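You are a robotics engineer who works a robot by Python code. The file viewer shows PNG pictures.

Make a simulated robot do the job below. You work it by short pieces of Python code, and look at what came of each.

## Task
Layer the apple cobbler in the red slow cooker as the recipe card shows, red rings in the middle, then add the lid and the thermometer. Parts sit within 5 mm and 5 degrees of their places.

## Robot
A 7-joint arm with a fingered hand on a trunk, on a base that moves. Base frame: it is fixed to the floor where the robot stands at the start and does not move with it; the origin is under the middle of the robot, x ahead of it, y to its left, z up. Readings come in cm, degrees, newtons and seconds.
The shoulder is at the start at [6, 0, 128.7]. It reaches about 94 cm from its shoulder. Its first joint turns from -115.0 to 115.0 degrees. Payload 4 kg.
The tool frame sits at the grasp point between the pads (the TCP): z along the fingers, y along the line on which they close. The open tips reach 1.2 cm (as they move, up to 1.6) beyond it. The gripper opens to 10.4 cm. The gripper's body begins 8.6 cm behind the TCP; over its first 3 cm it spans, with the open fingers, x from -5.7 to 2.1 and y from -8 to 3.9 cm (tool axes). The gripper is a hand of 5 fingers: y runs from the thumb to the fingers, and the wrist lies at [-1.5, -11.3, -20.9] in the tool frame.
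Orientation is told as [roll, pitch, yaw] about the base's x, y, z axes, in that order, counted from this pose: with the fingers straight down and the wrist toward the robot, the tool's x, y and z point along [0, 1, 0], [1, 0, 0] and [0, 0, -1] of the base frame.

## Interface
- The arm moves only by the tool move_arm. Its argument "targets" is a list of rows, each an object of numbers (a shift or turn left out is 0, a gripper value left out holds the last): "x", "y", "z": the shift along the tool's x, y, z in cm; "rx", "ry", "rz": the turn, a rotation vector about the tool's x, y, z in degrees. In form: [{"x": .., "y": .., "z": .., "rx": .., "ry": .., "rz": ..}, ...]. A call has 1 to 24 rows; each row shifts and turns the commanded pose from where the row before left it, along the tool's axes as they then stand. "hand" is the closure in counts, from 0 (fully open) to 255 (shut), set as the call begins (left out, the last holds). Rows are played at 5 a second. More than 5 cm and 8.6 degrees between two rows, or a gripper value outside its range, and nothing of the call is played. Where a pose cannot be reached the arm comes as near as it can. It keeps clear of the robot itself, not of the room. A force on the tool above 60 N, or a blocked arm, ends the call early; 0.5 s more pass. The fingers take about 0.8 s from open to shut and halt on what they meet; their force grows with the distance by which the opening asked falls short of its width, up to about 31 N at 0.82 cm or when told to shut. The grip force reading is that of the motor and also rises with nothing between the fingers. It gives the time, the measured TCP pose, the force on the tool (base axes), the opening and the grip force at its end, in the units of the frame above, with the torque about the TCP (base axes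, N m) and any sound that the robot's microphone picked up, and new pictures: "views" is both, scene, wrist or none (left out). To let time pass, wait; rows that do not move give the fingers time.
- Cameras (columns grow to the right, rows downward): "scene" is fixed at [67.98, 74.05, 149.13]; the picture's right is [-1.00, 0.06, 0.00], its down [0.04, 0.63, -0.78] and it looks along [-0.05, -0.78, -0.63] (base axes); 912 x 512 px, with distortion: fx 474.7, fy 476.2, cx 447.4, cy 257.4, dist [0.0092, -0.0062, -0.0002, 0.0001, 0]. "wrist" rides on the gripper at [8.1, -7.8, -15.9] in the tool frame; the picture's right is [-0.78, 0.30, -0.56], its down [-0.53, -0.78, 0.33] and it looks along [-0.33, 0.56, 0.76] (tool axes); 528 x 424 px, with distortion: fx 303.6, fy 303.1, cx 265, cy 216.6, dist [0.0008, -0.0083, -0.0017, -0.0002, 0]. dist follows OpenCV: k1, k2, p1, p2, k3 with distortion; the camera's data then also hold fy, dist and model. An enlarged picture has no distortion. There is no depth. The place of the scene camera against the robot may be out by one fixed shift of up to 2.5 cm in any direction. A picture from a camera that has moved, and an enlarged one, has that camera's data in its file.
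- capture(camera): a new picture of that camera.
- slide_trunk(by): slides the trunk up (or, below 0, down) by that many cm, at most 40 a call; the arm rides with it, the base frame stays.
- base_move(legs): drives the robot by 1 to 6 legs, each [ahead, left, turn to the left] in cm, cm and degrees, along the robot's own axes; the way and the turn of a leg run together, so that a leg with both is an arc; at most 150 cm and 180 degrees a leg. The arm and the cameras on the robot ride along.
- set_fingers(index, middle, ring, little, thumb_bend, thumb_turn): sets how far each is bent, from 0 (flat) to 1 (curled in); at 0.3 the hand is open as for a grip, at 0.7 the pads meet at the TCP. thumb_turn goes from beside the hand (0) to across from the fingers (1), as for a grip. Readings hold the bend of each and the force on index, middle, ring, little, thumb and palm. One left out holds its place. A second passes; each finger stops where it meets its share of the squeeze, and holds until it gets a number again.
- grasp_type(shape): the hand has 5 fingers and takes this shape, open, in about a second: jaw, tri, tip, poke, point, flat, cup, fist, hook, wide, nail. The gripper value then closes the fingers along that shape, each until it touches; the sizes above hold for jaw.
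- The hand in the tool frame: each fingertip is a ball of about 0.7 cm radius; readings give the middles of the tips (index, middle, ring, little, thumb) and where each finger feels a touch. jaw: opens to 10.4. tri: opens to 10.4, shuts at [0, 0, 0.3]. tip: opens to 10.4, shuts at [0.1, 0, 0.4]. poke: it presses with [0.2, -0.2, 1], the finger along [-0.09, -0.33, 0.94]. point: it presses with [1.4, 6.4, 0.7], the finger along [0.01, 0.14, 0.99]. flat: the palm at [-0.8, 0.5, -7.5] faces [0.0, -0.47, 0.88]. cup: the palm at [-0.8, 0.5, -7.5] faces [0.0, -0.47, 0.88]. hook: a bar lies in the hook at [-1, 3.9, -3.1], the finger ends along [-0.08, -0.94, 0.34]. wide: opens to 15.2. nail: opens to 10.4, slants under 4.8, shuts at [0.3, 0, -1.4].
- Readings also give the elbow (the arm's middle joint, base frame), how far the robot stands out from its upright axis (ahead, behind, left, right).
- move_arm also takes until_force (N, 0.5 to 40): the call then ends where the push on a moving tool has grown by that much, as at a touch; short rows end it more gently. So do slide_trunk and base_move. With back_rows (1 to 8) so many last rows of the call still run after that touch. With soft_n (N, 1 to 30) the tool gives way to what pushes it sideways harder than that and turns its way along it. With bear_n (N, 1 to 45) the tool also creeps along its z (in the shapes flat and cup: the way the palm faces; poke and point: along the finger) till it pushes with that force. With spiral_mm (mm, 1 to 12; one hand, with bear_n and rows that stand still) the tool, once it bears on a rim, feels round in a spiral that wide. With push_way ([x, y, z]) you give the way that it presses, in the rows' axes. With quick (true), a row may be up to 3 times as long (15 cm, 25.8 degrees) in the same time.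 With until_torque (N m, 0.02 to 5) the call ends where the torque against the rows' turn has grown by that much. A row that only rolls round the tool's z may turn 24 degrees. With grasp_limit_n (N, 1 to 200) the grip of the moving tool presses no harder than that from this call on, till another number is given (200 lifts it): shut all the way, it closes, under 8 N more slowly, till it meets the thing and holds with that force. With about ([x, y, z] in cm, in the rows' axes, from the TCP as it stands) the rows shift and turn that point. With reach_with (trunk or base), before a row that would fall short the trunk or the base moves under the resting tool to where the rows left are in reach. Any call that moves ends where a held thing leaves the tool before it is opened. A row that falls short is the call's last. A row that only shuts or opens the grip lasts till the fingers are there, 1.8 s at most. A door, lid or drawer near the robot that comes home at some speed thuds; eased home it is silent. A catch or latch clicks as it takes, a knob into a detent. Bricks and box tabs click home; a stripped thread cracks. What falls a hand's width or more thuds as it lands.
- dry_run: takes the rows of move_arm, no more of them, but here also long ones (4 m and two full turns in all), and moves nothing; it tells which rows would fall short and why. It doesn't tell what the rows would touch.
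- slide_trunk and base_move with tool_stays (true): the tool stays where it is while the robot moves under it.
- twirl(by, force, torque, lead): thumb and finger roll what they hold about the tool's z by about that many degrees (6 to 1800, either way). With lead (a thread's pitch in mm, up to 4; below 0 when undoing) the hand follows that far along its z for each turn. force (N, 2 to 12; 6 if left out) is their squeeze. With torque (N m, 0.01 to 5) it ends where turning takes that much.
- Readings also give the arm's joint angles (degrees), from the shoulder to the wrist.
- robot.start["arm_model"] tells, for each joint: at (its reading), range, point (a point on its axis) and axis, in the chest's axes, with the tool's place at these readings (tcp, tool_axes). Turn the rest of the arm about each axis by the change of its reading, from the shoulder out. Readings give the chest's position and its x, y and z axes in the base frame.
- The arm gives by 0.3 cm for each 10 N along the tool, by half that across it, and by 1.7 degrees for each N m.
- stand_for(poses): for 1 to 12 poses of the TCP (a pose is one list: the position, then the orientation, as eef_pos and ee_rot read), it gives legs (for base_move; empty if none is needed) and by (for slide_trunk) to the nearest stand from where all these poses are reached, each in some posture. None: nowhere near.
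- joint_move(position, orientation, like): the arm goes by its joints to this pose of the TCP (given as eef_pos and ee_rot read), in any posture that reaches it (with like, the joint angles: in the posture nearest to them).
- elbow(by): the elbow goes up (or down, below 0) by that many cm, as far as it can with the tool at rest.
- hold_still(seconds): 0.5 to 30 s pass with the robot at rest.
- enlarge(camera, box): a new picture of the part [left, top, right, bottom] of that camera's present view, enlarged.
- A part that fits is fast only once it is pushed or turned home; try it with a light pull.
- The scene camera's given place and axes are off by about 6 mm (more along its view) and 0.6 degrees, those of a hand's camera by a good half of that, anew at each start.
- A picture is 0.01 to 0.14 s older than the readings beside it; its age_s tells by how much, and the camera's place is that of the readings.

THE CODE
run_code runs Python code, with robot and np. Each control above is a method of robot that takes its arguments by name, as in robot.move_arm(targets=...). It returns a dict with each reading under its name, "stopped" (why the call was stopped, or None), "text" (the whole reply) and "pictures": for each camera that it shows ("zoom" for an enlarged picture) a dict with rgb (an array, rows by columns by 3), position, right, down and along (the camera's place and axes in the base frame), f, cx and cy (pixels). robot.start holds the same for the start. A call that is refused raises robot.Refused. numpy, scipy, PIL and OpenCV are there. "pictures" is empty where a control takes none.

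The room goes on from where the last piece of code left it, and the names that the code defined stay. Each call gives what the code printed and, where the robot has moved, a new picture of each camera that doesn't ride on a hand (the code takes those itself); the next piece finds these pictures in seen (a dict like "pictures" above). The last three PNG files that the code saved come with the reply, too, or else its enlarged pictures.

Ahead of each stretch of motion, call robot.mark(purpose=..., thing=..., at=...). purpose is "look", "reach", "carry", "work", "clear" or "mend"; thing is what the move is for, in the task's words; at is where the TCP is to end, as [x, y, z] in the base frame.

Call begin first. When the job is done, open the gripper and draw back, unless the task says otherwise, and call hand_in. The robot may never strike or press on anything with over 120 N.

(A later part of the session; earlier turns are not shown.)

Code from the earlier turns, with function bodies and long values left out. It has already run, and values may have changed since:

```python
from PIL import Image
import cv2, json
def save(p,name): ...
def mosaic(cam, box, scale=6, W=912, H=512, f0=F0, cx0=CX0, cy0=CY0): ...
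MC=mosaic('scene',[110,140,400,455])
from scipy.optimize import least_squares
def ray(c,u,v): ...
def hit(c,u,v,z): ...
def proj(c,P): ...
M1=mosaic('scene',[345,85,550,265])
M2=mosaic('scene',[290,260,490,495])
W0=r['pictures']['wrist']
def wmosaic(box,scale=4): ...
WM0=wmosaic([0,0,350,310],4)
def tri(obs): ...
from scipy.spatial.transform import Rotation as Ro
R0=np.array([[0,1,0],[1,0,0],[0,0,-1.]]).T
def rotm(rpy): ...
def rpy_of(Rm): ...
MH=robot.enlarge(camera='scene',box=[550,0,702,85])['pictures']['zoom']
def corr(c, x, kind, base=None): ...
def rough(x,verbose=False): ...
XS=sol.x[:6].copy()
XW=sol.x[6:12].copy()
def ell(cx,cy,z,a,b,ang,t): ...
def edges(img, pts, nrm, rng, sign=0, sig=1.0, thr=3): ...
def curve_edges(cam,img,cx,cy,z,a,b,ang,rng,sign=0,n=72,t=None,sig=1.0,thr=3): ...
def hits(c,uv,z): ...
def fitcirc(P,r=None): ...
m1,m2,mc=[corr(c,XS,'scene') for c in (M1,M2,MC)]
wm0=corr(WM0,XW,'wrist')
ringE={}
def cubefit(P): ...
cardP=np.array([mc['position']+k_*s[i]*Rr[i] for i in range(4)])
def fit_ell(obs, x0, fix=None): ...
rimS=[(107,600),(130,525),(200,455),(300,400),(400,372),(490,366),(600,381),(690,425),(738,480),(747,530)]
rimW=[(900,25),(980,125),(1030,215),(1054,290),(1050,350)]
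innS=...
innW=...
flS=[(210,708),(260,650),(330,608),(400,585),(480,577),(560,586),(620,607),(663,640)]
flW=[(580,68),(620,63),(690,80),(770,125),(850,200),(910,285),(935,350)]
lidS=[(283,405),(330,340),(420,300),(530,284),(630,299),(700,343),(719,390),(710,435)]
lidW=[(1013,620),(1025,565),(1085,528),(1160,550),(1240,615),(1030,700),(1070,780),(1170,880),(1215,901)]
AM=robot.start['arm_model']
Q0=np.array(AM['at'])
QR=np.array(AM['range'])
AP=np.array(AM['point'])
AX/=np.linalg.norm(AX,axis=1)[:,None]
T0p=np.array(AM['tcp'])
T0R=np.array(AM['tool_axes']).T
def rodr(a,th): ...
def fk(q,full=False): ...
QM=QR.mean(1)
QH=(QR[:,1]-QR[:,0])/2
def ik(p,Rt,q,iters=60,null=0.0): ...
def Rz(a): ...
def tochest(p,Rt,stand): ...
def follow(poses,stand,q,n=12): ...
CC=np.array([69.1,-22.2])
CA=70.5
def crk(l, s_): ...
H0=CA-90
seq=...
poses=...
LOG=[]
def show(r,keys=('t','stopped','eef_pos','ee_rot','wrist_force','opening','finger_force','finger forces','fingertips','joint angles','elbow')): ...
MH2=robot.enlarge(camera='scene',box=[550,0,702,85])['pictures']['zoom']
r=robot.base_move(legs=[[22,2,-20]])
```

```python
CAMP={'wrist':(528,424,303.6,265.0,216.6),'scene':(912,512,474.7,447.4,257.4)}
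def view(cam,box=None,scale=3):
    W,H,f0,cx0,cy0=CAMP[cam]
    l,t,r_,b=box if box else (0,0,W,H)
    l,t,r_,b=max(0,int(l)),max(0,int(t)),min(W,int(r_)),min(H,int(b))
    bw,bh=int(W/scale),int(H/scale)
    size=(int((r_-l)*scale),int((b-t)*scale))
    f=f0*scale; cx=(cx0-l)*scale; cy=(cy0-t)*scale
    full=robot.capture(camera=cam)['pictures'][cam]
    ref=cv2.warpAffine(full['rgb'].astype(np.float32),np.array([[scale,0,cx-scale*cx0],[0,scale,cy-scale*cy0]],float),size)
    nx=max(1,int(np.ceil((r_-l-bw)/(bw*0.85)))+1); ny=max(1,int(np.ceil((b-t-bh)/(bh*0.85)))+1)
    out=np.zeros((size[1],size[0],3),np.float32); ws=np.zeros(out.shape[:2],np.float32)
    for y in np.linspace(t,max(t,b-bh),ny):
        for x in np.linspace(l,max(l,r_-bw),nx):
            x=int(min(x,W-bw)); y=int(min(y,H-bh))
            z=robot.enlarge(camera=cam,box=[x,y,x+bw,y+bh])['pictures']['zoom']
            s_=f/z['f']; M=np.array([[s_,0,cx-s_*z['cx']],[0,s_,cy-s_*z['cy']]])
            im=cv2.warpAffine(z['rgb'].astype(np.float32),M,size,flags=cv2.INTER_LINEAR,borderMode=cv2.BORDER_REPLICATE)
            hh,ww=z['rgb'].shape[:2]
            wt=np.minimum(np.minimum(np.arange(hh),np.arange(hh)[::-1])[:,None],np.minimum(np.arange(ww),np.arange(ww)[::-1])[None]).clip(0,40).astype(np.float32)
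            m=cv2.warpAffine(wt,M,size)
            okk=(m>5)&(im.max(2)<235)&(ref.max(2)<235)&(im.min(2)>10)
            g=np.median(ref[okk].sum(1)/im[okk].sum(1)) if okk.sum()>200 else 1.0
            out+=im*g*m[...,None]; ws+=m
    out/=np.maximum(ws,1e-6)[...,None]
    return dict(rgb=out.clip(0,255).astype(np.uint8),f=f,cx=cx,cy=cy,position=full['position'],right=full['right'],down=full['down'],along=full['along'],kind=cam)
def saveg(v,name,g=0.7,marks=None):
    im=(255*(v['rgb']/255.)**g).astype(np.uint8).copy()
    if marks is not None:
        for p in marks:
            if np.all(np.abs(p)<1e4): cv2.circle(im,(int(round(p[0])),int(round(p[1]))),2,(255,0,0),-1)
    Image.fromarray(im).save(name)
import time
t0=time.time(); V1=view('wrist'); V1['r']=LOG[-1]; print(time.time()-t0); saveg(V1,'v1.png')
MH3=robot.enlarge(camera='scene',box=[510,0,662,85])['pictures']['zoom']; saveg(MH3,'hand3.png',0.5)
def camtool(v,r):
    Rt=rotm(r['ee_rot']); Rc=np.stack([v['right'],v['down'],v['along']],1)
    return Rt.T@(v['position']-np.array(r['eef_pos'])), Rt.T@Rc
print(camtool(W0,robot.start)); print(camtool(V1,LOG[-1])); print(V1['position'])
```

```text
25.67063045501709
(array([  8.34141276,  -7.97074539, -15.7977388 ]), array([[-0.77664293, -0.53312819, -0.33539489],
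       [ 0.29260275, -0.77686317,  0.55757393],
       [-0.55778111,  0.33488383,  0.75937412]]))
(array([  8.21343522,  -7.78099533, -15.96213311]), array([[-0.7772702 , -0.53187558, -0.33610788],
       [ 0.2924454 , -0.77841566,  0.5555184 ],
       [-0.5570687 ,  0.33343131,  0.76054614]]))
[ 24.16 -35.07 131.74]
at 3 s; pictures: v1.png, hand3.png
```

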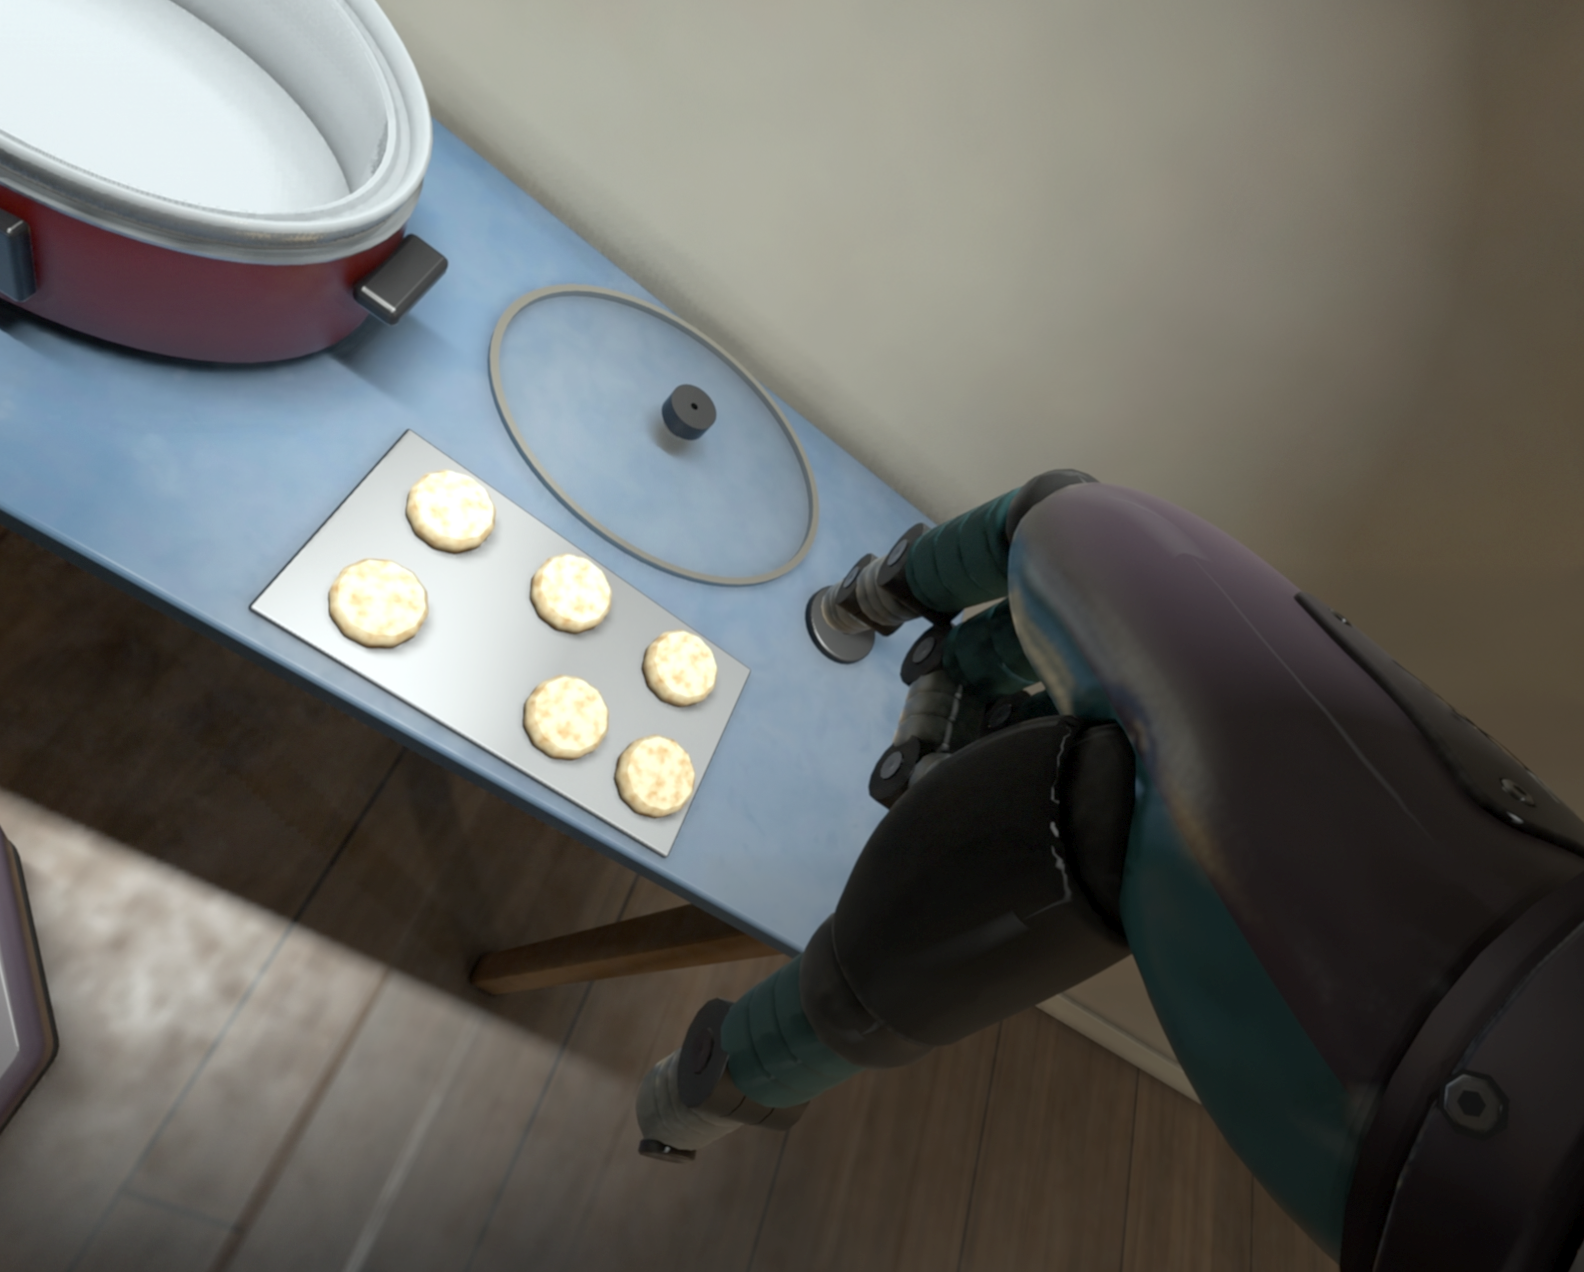

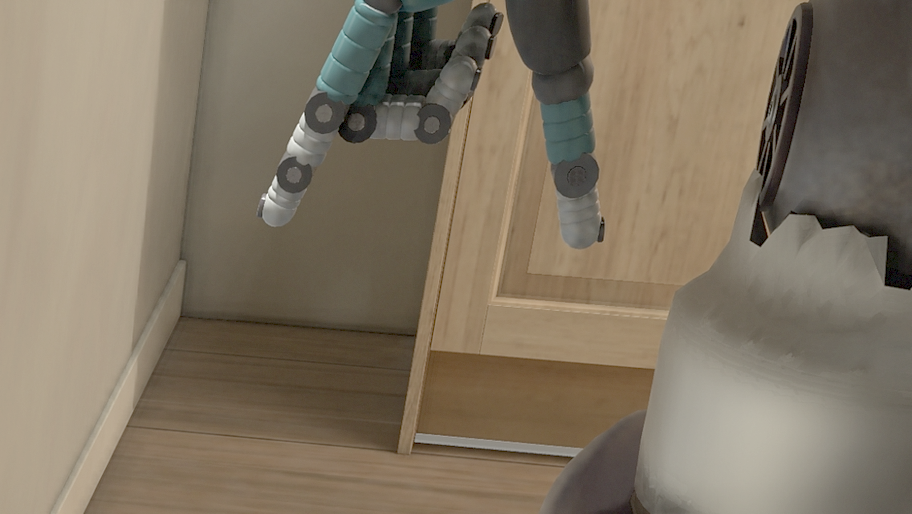

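```python
def Rcam(v):
    Rc=np.stack([v['right'],v['down'],v['along']],1); U,_,Vt=np.linalg.svd(Rc); return U@Vt
print('rel rot',np.degrees(Ro.from_matrix(Rcam(V1)@Rcam(W0).T).as_rotvec()))
STAND=[22.05,-1.95,-19.85,128.68]
def Rof(o):  # o=[yaw, lean about tool y, tilt about tool x]
    return Rz(o[0])@R0@Ro.from_euler('YX',[o[1],o[2]],degrees=True).as_matrix()
def path(wps,blend=6.0):
    # wps: list of 6-vectors [x,y,z,yaw,lean,tilt] (+ optional blend radius)
    W=[np.array(w[:6],float) for w in wps]; B=[w[6] if len(w)>6 else blend for w in wps]
    pts=[W[0]]
    def line(a,b):
        n=max(2,int(max(np.linalg.norm((b-a)[:3])/0.1,np.abs((b-a)[3:]).max()/0.3))); return [a+(b-a)*k/n for k in range(1,n+1)]
    for i in range(1,len(W)-1):
        l0=max(np.linalg.norm((W[i]-W[i-1])[:3]),1e-6); l1=max(np.linalg.norm((W[i+1]-W[i])[:3]),1e-6)
        f0=min(B[i]/l0,0.5 if i>1 else 0.85); f1=min(B[i]/l1,0.5 if i<len(W)-2 else 0.85)
        a=W[i]+(W[i-1]-W[i])*f0; b=W[i]+(W[i+1]-W[i])*f1
        pts+=line(pts[-1],a)
        pts+=[(1-t)**2*a+2*t*(1-t)*W[i]+t*t*b for t in np.linspace(0,1,120)[1:]]
    pts+=line(pts[-1],W[-1])
    return np.array(pts)
def timing(P,v=4.6,w=8.2,acc=0.4,v0=0.25,v1=0.15):
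    d=np.diff(P,axis=0); ds=np.maximum(np.linalg.norm(d[:,:3],axis=1)/v,np.linalg.norm(d[:,3:],axis=1)/w)
    s_=np.r_[0,np.cumsum(ds)]; L=s_[-1]
    sp=np.minimum(1,np.minimum(np.sqrt(v0**2*0.2+2*acc*s_),np.sqrt(v1**2*0.2+2*acc*0.7*(L-s_))))
    T=np.r_[0,np.cumsum(ds/(0.5*(sp[1:]+sp[:-1])))]
    n=max(1,int(np.ceil(T[-1])))
    tt=np.linspace(0,T[-1],n+1)[1:]
    return np.stack([np.interp(tt,T,P[:,k]) for k in range(6)],1)
def torows(p,Rt,Q):
    rows=[]
    for q in Q:
        Rn=Rof(q[3:]); d=Rt.T@(q[:3]-p); rv=np.degrees(Ro.from_matrix(Rt.T@Rn).as_rotvec())
        rows.append(dict(zip(('x','y','z','rx','ry','rz'),[round(float(a),4) for a in np.r_[d,rv]]))); p,Rt=q[:3],Rn
    return rows
# hand as spheres (tool frame)
def seg(a,b,r0,r1=None,n=4):
    r1=r0 if r1 is None else r1
    return [np.r_[np.array(a)+(np.array(b)-np.array(a))*t,r0+(r1-r0)*t] for t in np.linspace(0,1,n)]
def handspheres(op):
    y=op/2+0.7; zt=0.9-0.6*((op-5.2)/5.2)**2
    S_=seg([0.1,y,zt],[0.5,2.6+0.3*y,-3.3],0.72,0.9)+seg([0.5,2.6+0.3*y,-3.3],[1.2,2.3,-7.8],0.9,1.1)
    S_+=seg([0,-y,zt],[0,-(3.3+0.35*y),-4.0],0.75,0.95)+seg([0,-(3.3+0.35*y),-4.3],[0,-4.8,-9],1.1,1.9)
    for x,z in((-1.0,-3.0),(-2.8,-3.5),(-4.5,-4.3)):
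        S_+=seg([x,3.2,z],[x,0.3,z],0.9,n=3)+seg([x,3.2,z],[x*1.05,2.3,-7.8],0.9,1.1)
    for x in(-3.8,0.2): S_+=seg([x,1.8,-8.8],[x*0.6-0.6,-5.5,-12.5],2.0,2.8)
    S_+=seg([-1.5,-5.5,-13],[-1.5,-11.3,-20.9],4.2,5.0)+[np.array([8.3,-8.2,-16.6,3.2])]+seg([3,-8,-16],[8,-8,-16.5],2.5,n=3)
    return np.array(S_)
NU=np.array([np.cos(np.radians(-20.1)),np.sin(np.radians(-20.1)),0]); NV=np.array([-NU[1],NU[0],0])
ZF=84.4; ZR=92.8
def crockdist(P):
    a=np.radians(CA); d=P[:,:2]-CC; l=d@[np.cos(a),np.sin(a)]; s_=d@[np.sin(a),-np.cos(a)]
    def sd(A,B):
        q=np.sqrt((l/A)**2+(s_/B)**2)+1e-9; g=np.sqrt((l/A**2)**2+(s_/B**2)**2)/q+1e-9; return (q-1)/g
    def ringd(Ai,Bi,Ao,Bo,top):
        h=np.maximum(np.maximum(-sd(Ai,Bi),sd(Ao,Bo)),0); return np.hypot(h,np.maximum(P[:,2]-top,0))
    return np.minimum(ringd(12.5,9.8,15.5,12.3,ZR-1.2),ringd(14.2,11.0,15.6,12.3,ZR))
def carddist(P):
    o=cardP[3]; e1=cardP[2]-o; e2=cardP[0]-o
    a=((P-o)@e1/(e1@e1)).clip(0,1); b=((P-o)@e2/(e2@e2)).clip(0,1)
    return np.linalg.norm(P-(o+a[:,None]*e1+b[:,None]*e2),axis=1)
def clear(Q,op,q=None):
    HS=handspheres(op); out={'crock':99,'card':99,'wall':99,'therm':99}
    for w in Q:
        P=w[:3]+HS[:,:3]@Rof(w[3:]).T; r_=HS[:,3]
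        out['crock']=min(out['crock'],(crockdist(P)-r_).min()); out['card']=min(out['card'],(carddist(P)-r_).min())
        out['wall']=min(out['wall'],(93-P@NU-r_).min())
        out['therm']=min(out['therm'],(np.hypot(np.linalg.norm(P[:,:2]-[54.8,-72.4],axis=1),np.maximum(P[:,2]-90.5,0))-1.5-r_).min())
    return {k:round(float(v),1) for k,v in out.items()}
CUR=np.array([28.7,-45.39,115.78,-19.8,0,0]); CURR=Rof(CUR[3:])
def plan(wps,op=7,blend=6.0,**kw):
    Q=timing(path([CUR]+list(wps),blend),**kw); rows=torows(CUR[:3],CURR,Q)
    print('rows',len(rows),'clear',clear(Q,op)); return Q,rows
def cnt(op): return int(round(np.clip(255*(1-op/10.4),0,255)))
Q,rows=plan([[57,-14,103,-25,0,0]])
print(robot.dry_run(targets=rows)['text'])
for nm,l,s_,y in (('farR',0,3.12,-30),('nearR',0,-3.12,55),('FL',6.24,3.12,-45),('NL',6.24,-3.12,45),('NR',-6.24,-3.12,135),('FR',-6.24,3.12,-135),('FRalt',-6.24,3.12,45),('NRalt',-6.24,-3.12,-45)):
    print(nm,clear([np.r_[crk(l,s_),ZF+1.85,y+H0,0,0]],7.0), clear([np.r_[crk(l,s_),ZF+1.85,y+H0,-20,0]],7.0),clear([np.r_[crk(l,s_),ZF+1.85,y+H0,20,0]],7.0))
```

```text
rel rot [ 1.35524707e-02  1.22211636e-02 -1.98913173e+01]
rows 13 clear {'crock': 8.7, 'card': 24.4, 'wall': 29.7, 'therm': 39.5}
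every row is in reach
fingertips at the last pose, as now bent (base frame): [[62.3, -16.3, 102.9], [56.3, -14.6, 107.8], [55.3, -15.9, 108.6], [54.7, -17.0, 109.3], [51.6, -11.4, 102.9]]
farR {'crock': 2.1, 'card': 10.4, 'wall': 12.9, 'therm': 44.2} {'crock': 1.6, 'card': 4.6, 'wall': 12.2, 'therm': 45.7} {'crock': 2.0, 'card': 16.3, 'wall': 12.8, 'therm': 42.1}
nearR {'crock': 2.0, 'card': 15.3, 'wall': 17.2, 'therm': 40.1} {'crock': 0.7, 'card': 15.4, 'wall': 18.6, 'therm': 45.3} {'crock': 2.9, 'card': 15.2, 'wall': 15.2, 'therm': 34.7}
FL {'crock': 1.6, 'card': 5.4, 'wall': 13.4, 'therm': 50.5} {'crock': -0.0, 'card': 0.4, 'wall': 10.7, 'therm': 51.7} {'crock': 2.2, 'card': 9.3, 'wall': 13.4, 'therm': 49.1}
NL {'crock': 1.7, 'card': 9.6, 'wall': 17.3, 'therm': 47.2} {'crock': -0.1, 'card': 9.7, 'wall': 18.6, 'therm': 52.8} {'crock': 2.3, 'card': 9.5, 'wall': 15.7, 'therm': 41.0}
NR {'crock': 1.6, 'card': 20.3, 'wall': 9.4, 'therm': 32.2} {'crock': -0.0, 'card': 22.0, 'wall': 14.5, 'therm': 28.6} {'crock': 2.2, 'card': 18.4, 'wall': 4.5, 'therm': 36.4}
FR {'crock': 1.7, 'card': 11.7, 'wall': 2.4, 'therm': 40.4} {'crock': -0.1, 'card': 16.1, 'wall': -1.3, 'therm': 39.0} {'crock': 2.3, 'card': 8.8, 'wall': 6.8, 'therm': 40.5}
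FRalt {'crock': -0.9, 'card': 21.3, 'wall': 10.9, 'therm': 34.5} {'crock': 0.3, 'card': 20.4, 'wall': 12.2, 'therm': 39.5} {'crock': -1.6, 'card': 21.5, 'wall': 9.3, 'therm': 28.7}
NRalt {'crock': -0.9, 'card': 16.3, 'wall': 19.5, 'therm': 38.7} {'crock': 0.5, 'card': 10.1, 'wall': 16.8, 'therm': 39.7} {'crock': -1.6, 'card': 22.7, 'wall': 19.5, 'therm': 37.7}
at 3 s; pictures: scene
```

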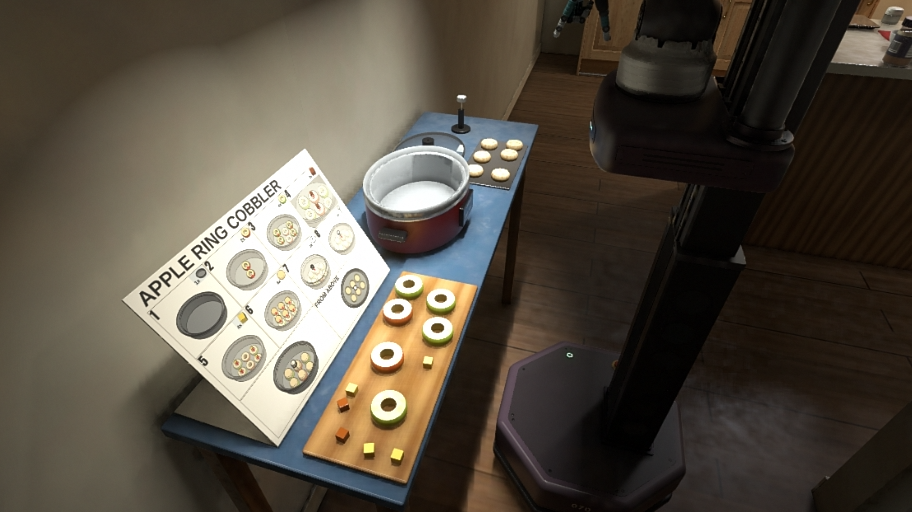

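```python
MOUNT_P=np.array([8.12,-7.8,-15.88]); MOUNT_R=R0.T@Rcam(W0)
def predcam(w,scale=3):
    Rt=Rof(w[3:6]); Rc=Rt@MOUNT_R
    return dict(position=np.array(w[:3])+Rt@MOUNT_P,right=Rc[:,0],down=Rc[:,1],along=Rc[:,2],f=303.6*scale,cx=265.*scale,cy=216.6*scale)
tt=np.linspace(0,2*np.pi,100)
RINGS={'g1':[71.67,3.27],'g2':[65.51,7.78],'r1':[73.8,10.03],'g3':[66.49,15.31],'r2':[75.4,20.68],'g4':[74.8,30.57]}
def preview(ws,name):
    ims=[]
    for w in ws:
        c=predcam(np.array(w,float)); im=V1['rgb'].copy(); im=(im*0.5).astype(np.uint8)
        cur=[ell(*CC,ZR,15,11.8,CA,tt),ell(*CC,ZF,12.1,9.5,CA,tt),np.vstack([cardP,cardP[:1]])]+[ell(*p,83.1,2.65,2.65,0,tt) for p in RINGS.values()]
        for C in cur:
            if ((C-c['position'])@c['along']).min()>2: cv2.polylines(im,[proj(c,C).astype(np.int32)],False,(255,255,0),3)
        ims.append(cv2.resize(im,(528,424)))
    Image.fromarray(np.hstack(ims)).save(name)
preview([[57,-14,103,-25,0,0],[60,-17,103,-25,0,0],[58,-22,104,-25,0,0]],'p1.png')
preview([[73.8,10,88,-20,0,0],[73.8,10,92,-30,0,0],[73.8,10,88,-50,0,0]],'p2.png')
```

```text
at 3 s; pictures: p1.png, p2.png
```

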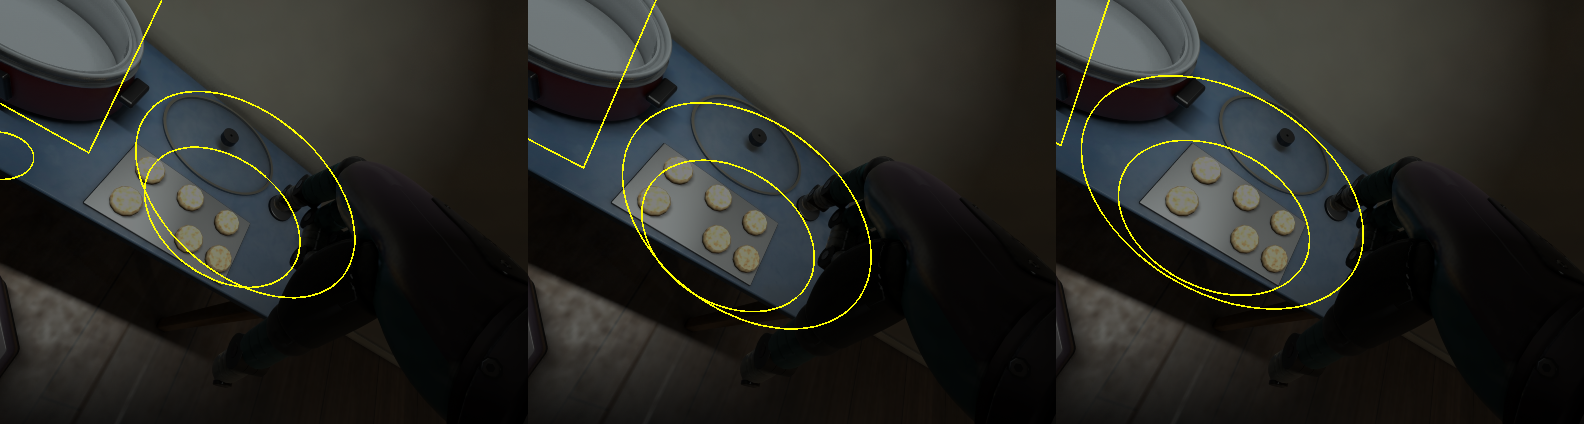

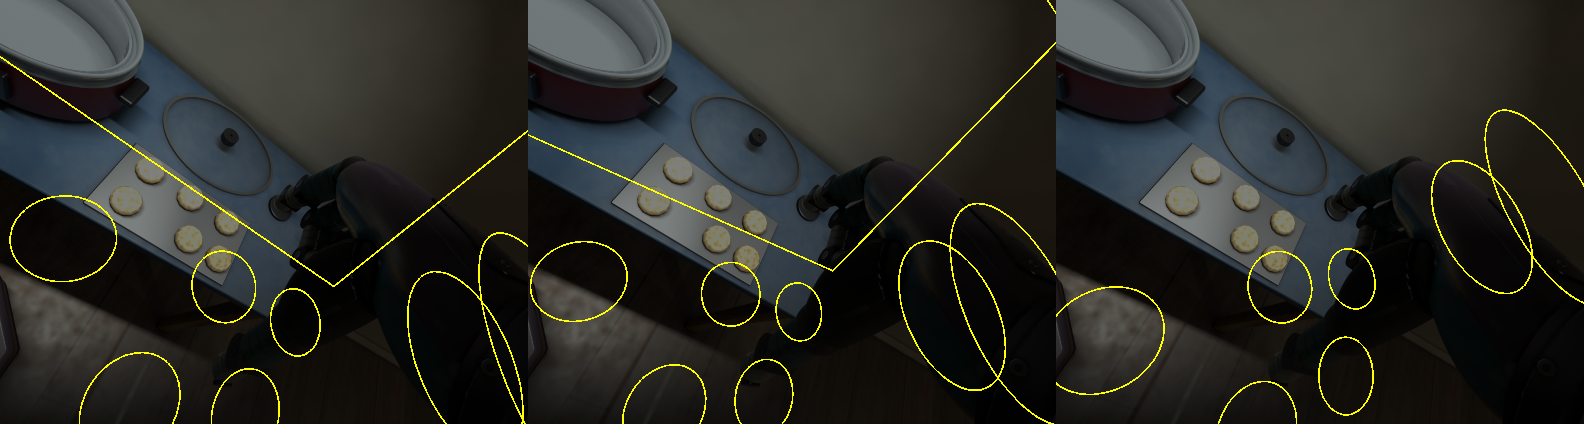

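```python
def tcp_from(v):
    Rt=Rcam(v)@MOUNT_R.T; return np.array(v['position'])-Rt@MOUNT_P, Rt
def o_of(Rt,near):
    e=Ro.from_matrix(Rt@R0.T).as_euler('ZXY',degrees=True)  # yaw, about base x(=tool y), base y(=tool x)
    y=near+(e[0]-near+180)%360-180
    return np.array([y,e[1],e[2]])
assert np.allclose(Rof(o_of(Rof([30,10,5]),30)),Rof([30,10,5]))
def sync(verbose=True):
    v=robot.capture(camera='wrist')['pictures']['wrist']; p,Rt=tcp_from(v); w=np.r_[p,o_of(Rt,CUR[3])]
    if verbose: print('cmd',CUR.round(2),'cam-tcp minus cmd',(w-CUR).round(2))
    return w
def go(wps,hand=None,op=7,blend=6.0,v=4.6,w=8.2,acc=0.4,pad=0,quiet=False,**kw):
    global CUR,CURR
    Q=timing(path([CUR]+list(wps),blend),v=v,w=w,acc=acc); rows=torows(CUR[:3],CURR,Q)+[{}]*pad
    if len(rows)>24:
        Q=timing(path([CUR]+list(wps),blend),v=4.95,w=8.5,acc=0.7); rows=torows(CUR[:3],CURR,Q)
    assert len(rows)<=24,len(rows)
    c=clear(Q,op); d=robot.dry_run(targets=rows)['text']
    assert d.startswith('every row is in reach'),d
    assert min(c.values())>0.3,c
    if hand is not None: kw['hand']=hand
    r=robot.move_arm(targets=rows,**kw); LOG.append(r)
    CUR=Q[-1].copy(); CURR=Rof(CUR[3:]); r['cmd']=CUR.copy()
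    if not quiet: print('rows',len(rows),c); show(r)
    return r
CUR=sync(); CURR=Rof(CUR[3:])
r=go([[58,-22,104,-25,0,0]],hand=cnt(7.8))
w=sync()
V2=view('wrist'); V2['r']=r; saveg(V2,'v2.png',1.0)
S2=view('scene',[380,20,560,150],6); S2['r']=r; saveg(S2,'s2.png',0.6)
```

```text
cmd [ 28.7  -45.39 115.78 -19.8    0.     0.  ] cam-tcp minus cmd [ 0.03  0.03  0.08 -0.09  0.01  0.01]
rows 12 {'crock': 9.9, 'card': 27.7, 'wall': 26.1, 'therm': 38.7}
t: 6.6; stopped: None; eef_pos: [57.95, -21.93, 103.92]; ee_rot: [0.0, 0.4, -24.7]; wrist_force: [0.1, -0.6, -0.3]; opening: 7.97; finger_force: 0.1; finger forces: [0.1, 0.0, 0.0, 0.1, 0.0, 0.0]; fingertips: [[0.02, 4.61, 0.4], [-0.86, -0.44, -4.68], [-2.51, -0.73, -5.44], [-3.71, -0.89, -6.17], [-0.06, -4.76, 0.36]]; joint angles: [24.2, 29.5, 7.3, 138.9, -11.7, -24.4, -1.8]; elbow: [39.97, -15.82, 159.19]
cmd [ 58. -22. 104. -25.   0.   0.] cam-tcp minus cmd [-0.06  0.31 -0.18  0.33 -0.07  0.4 ]
at 7 s; pictures: scene, v2.png, s2.png
```

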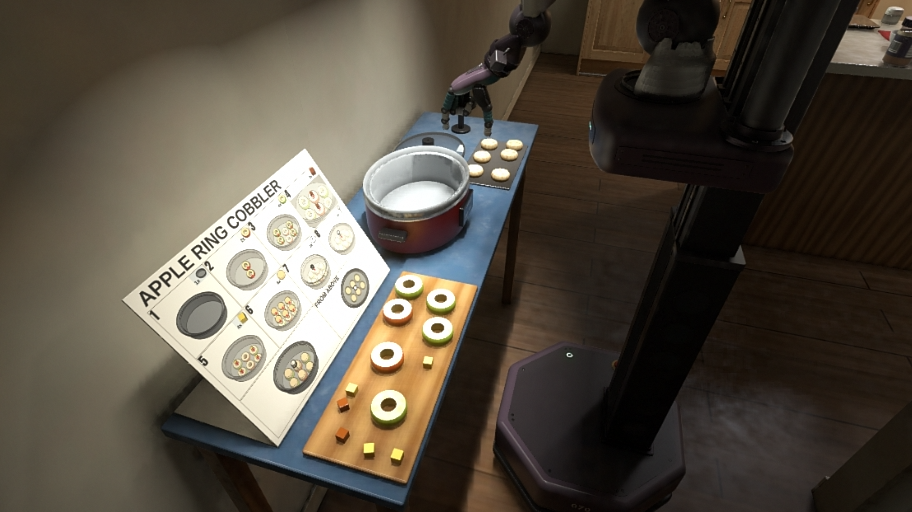

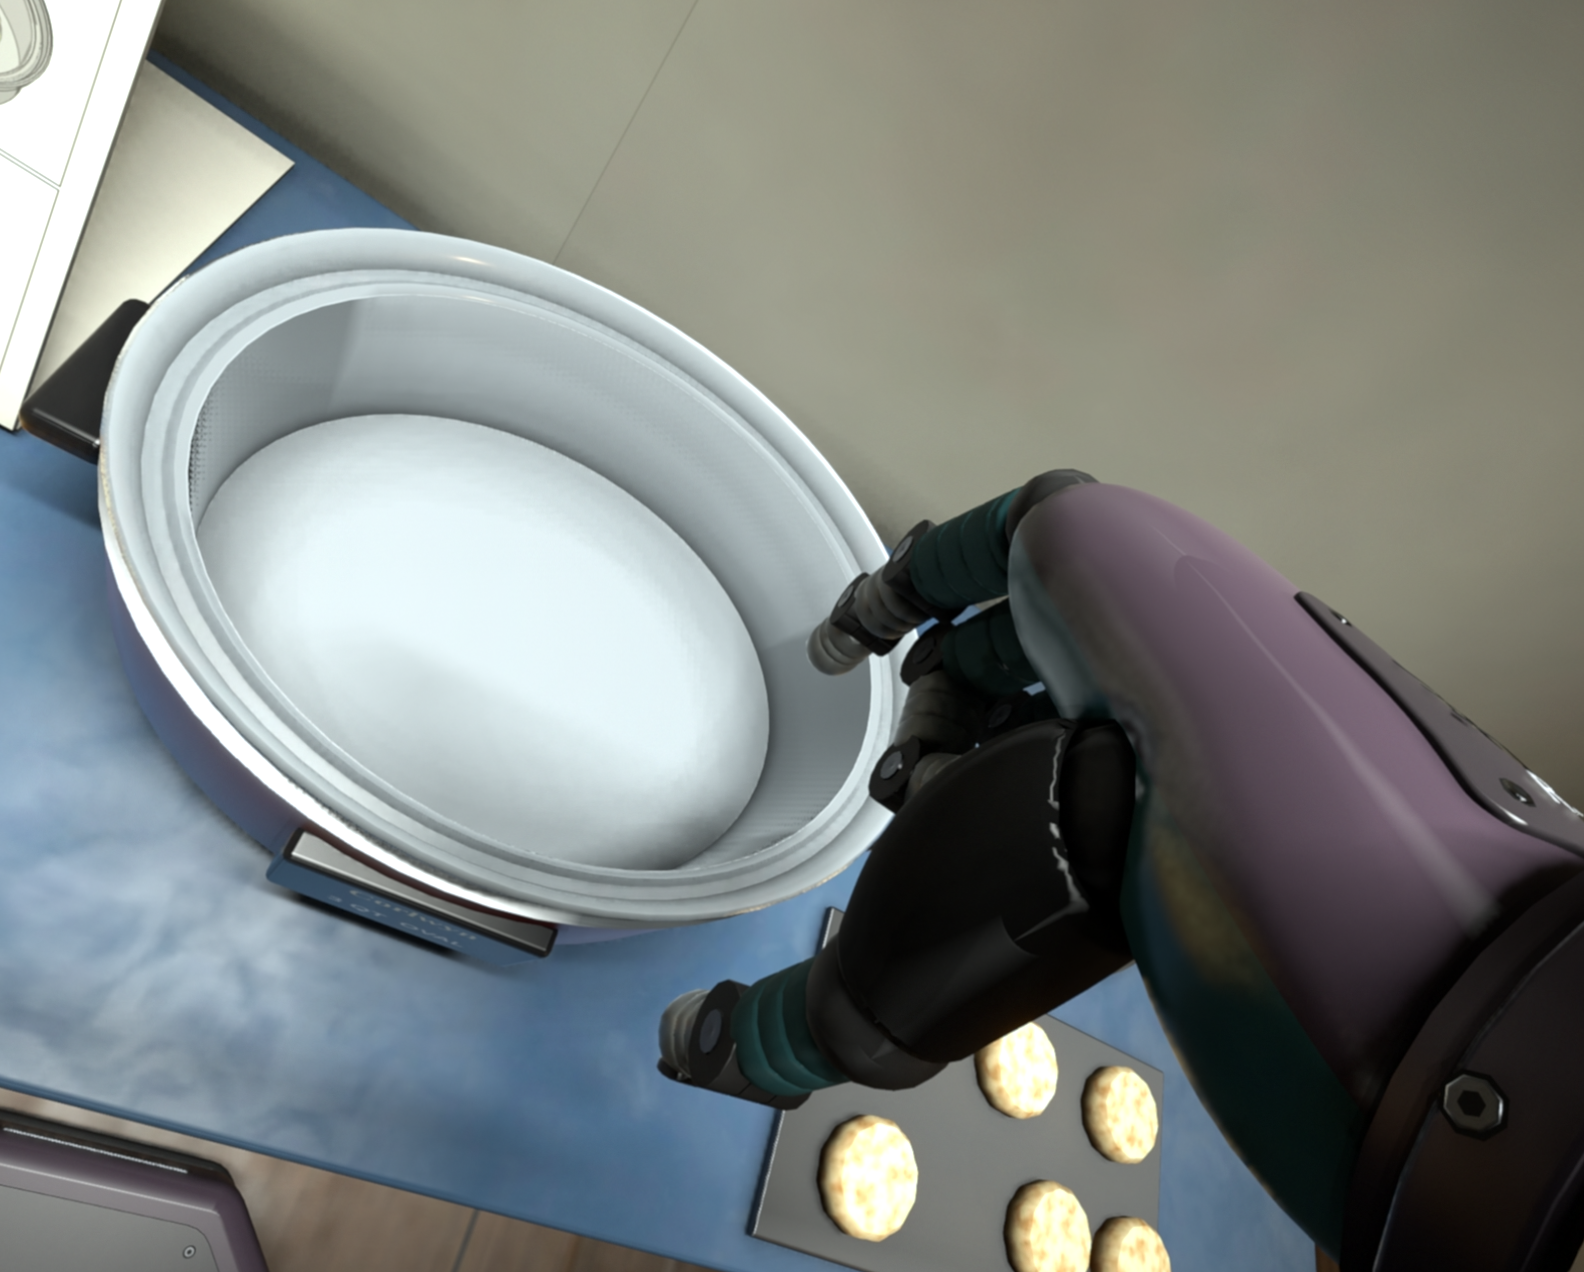

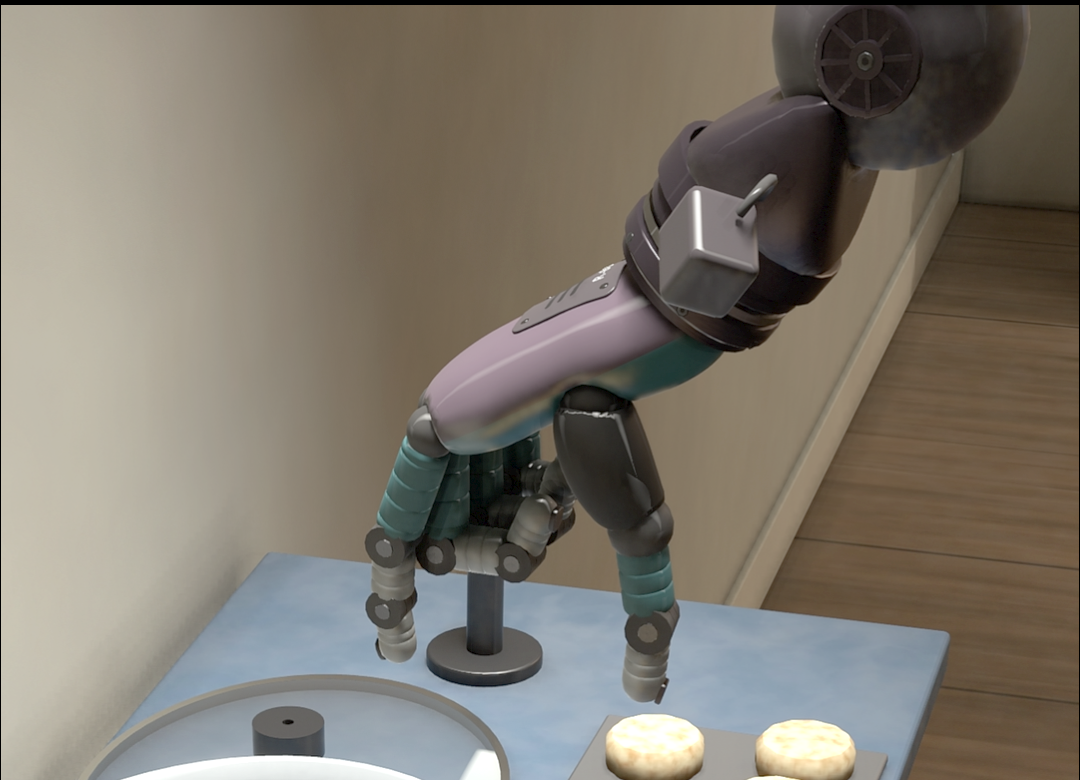

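```python
r=go([[72,6,98,-15,0,0],[73.8,10.0,88.0,-15,0,0]],op=7.8)
w=sync()
V3=view('wrist'); V3['r']=r; saveg(V3,'v3.png',1.0)
S3=view('scene',[330,200,500,350],6); S3['r']=r; saveg(S3,'s3.png',0.7)
```

```text
rows 12 {'crock': 6.3, 'card': 4.8, 'wall': 21.8, 'therm': 47.2}
t: 10.2; stopped: None; eef_pos: [73.79, 10.04, 87.76]; ee_rot: [-0.2, 0.1, -15.2]; wrist_force: [-0.1, 0.2, 0.7]; opening: 7.97; finger_force: 0.0; finger forces: [0.0, 0.1, 0.0, 0.0, 0.0, 0.0]; fingertips: [[0.02, 4.61, 0.4], [-0.86, -0.44, -4.68], [-2.51, -0.73, -5.44], [-3.71, -0.89, -6.17], [-0.06, -4.76, 0.36]]; joint angles: [-39.6, 65.4, 4.6, 104.8, 51.1, -32.7, -17.7]; elbow: [57.65, 6.87, 143.15]
cmd [ 73.8  10.   88.  -15.    0.    0. ] cam-tcp minus cmd [-0.11  0.12 -0.21 -0.14 -0.42  0.1 ]
at 10 s; pictures: scene, v3.png, s3.png
```

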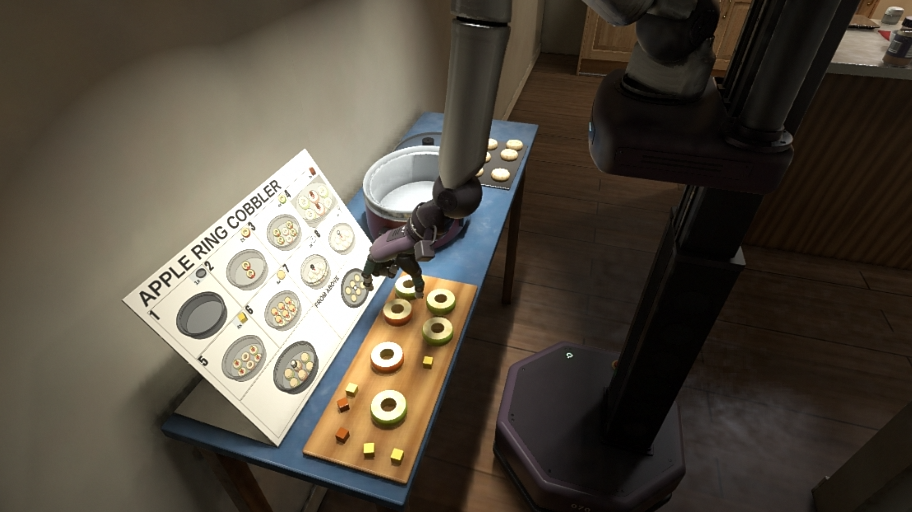

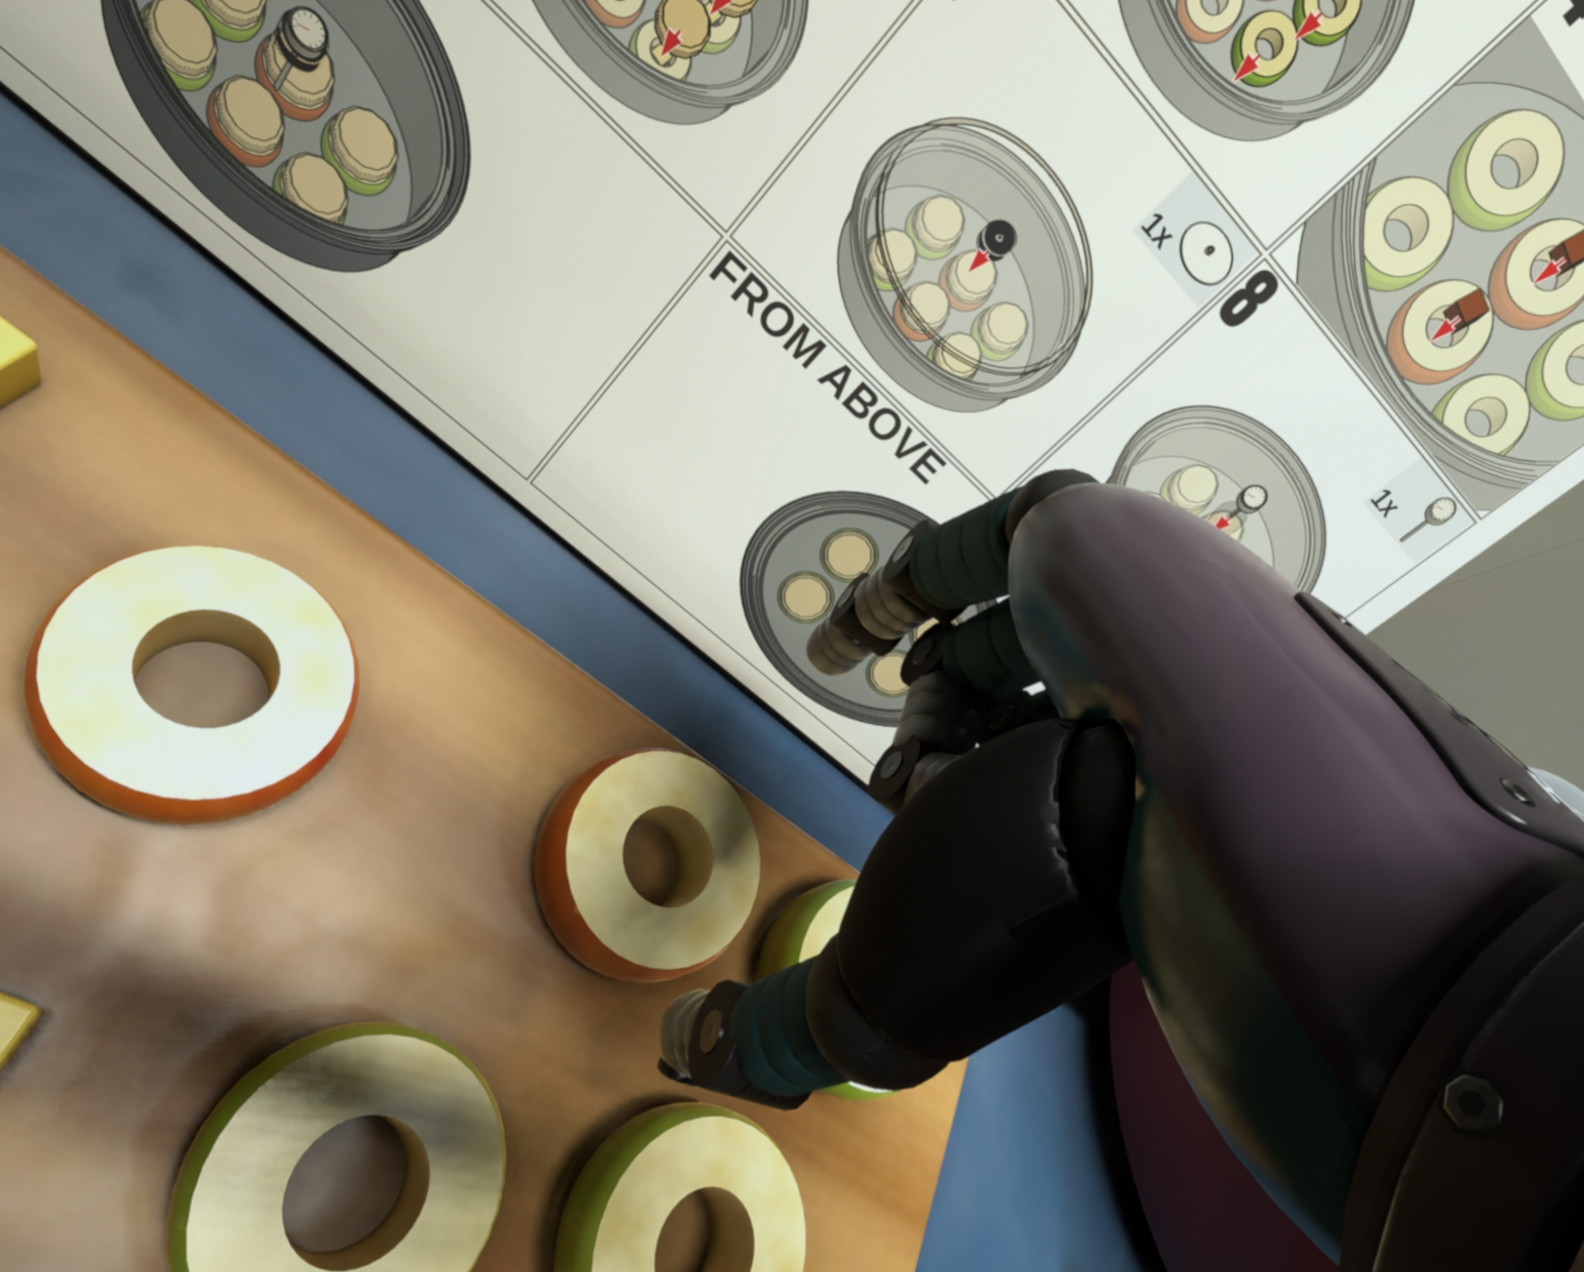

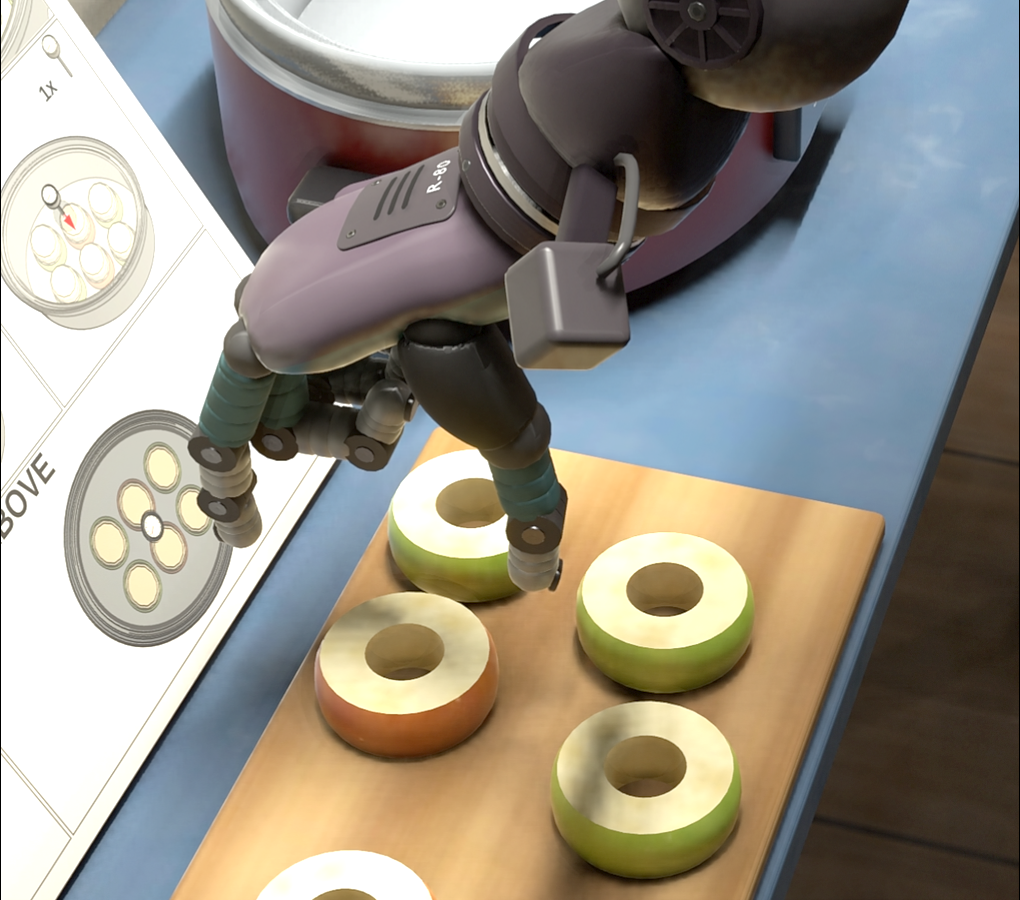

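```python
for c in (M1,M2,MC,MH,MH2,MH3): c['kind']='scene'
WM0['kind']='wrist'; WM0['r']=robot.start
def C(v): return corr(v,XS if v['kind']=='scene' else XW+v.get('dx',0),v['kind'])
# card matches
def cardflat(v,W=1400):
    c=C(v); uv=proj(c,cardP); H_=W/1.41
    Hh=cv2.getPerspectiveTransform(uv.astype(np.float32),np.float32([[0,0],[W,0],[W,H_],[0,H_]]))
    g=cv2.warpPerspective(cv2.cvtColor(v['rgb'],cv2.COLOR_RGB2GRAY),Hh,(W,int(H_)),flags=cv2.INTER_LINEAR)
    return g,Hh
def cardmatch(v,mask=None):
    A_,Ha=cardflat(MC); B_,Hb=cardflat(v)
    hp=lambda g:(cv2.GaussianBlur(g.astype(np.float32),(0,0),1.2)-cv2.GaussianBlur(g.astype(np.float32),(0,0),6))
    a,b=hp(A_),hp(B_)
    pts=cv2.goodFeaturesToTrack(a,400,0.02,25).reshape(-1,2).astype(int); out=[]
    h=20; R_=35
    for x,y in pts:
        if x<h+R_ or y<h+R_ or x>a.shape[1]-h-R_-1 or y>a.shape[0]-h-R_-1: continue
        if B_[y-h-R_:y+h+R_+1,x-h-R_:x+h+R_+1].min()==0: continue
        m=cv2.matchTemplate(b[y-h-R_:y+h+R_+1,x-h-R_:x+h+R_+1],a[y-h:y+h+1,x-h:x+h+1],cv2.TM_CCOEFF_NORMED)
        j,i=np.unravel_index(m.argmax(),m.shape)
        if m.max()<0.85 or min(i,j)==0 or max(i,j)==2*R_: continue
        dx=0.5*(m[j,i-1]-m[j,i+1])/(m[j,i-1]-2*m[j,i]+m[j,i+1]); dy=0.5*(m[j-1,i]-m[j+1,i])/(m[j-1,i]-2*m[j,i]+m[j+1,i])
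        out.append([x,y,x+i-R_+dx,y+j-R_+dy])
    out=np.array(out,np.float32)
    Hh,inl=cv2.findHomography(out[:,:2],out[:,2:],cv2.RANSAC,1.5); out=out[inl.ravel()>0]
    print('card matches',len(out),(out[:,2:]-out[:,:2]).mean(0))
    return cv2.perspectiveTransform(out[None,:,:2],np.linalg.inv(Ha))[0].astype(float),cv2.perspectiveTransform(out[None,:,2:],np.linalg.inv(Hb))[0].astype(float)
cmA,cmB=cardmatch(V3)
def findring(v,c0,z,px=None,rng=12,r_in=1.24,r_out=2.655):
    c=C(v); g=v['rgb'].astype(float).mean(2); bl=v['rgb'][...,2].astype(float)
    x=np.array(c0[:2],float) if px is None else hit(c,*px,z)[:2]
    for rg in (rng,4):
        e=curve_edges(c,g,x[0],x[1],z,r_in,r_in,0,rg,1); xi,ri=fitcirc(hits(c,e,z)); x=xi[:2]; r_in2=xi[2]
    P=hits(c,e,z); e=e[np.abs(np.linalg.norm(P[:,:2]-x,axis=1)-xi[2])<0.025]
    ro=r_out*r_in2/r_in
    e2=curve_edges(c,bl,x[0],x[1],z,ro,ro,0,5,-1); P=hits(c,e2,z); xo,_=fitcirc(P); e2=e2[np.abs(np.linalg.norm(P[:,:2]-xo[:2],axis=1)-xo[2])<0.025]
    return e,e2,xi,xo
RE=[(M2,k,*ringE[k]) for k in ringE]
mk=[]
for k,px in (('r2',(206,668)),('r1',(668,857)),('g3',(355,1192)),('g2',(705,1250))):
    e,e2,xi,xo=findring(V3,RINGS[k],83.1,px); print(k,xi.round(2),xo.round(2),len(e),len(e2)); RE.append((V3,k,e,e2)); mk+=list(e)+list(e2)
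saveg(V3,'d.png',1.0,mk+list(cmB))
```

```text
card matches 80 [-2.0875504  0.8731289]
r2 [75.17 21.02  1.25] [75.17 21.02  2.67] 72 72
r1 [73.61 10.31  1.25] [73.61 10.32  2.68] 70 72
g3 [66.22 15.58  1.25] [66.22 15.58  2.68] 67 45
g2 [65.27  8.02  1.25] [65.27  8.02  2.68] 41 39
at 10 s; pictures: d.png
```

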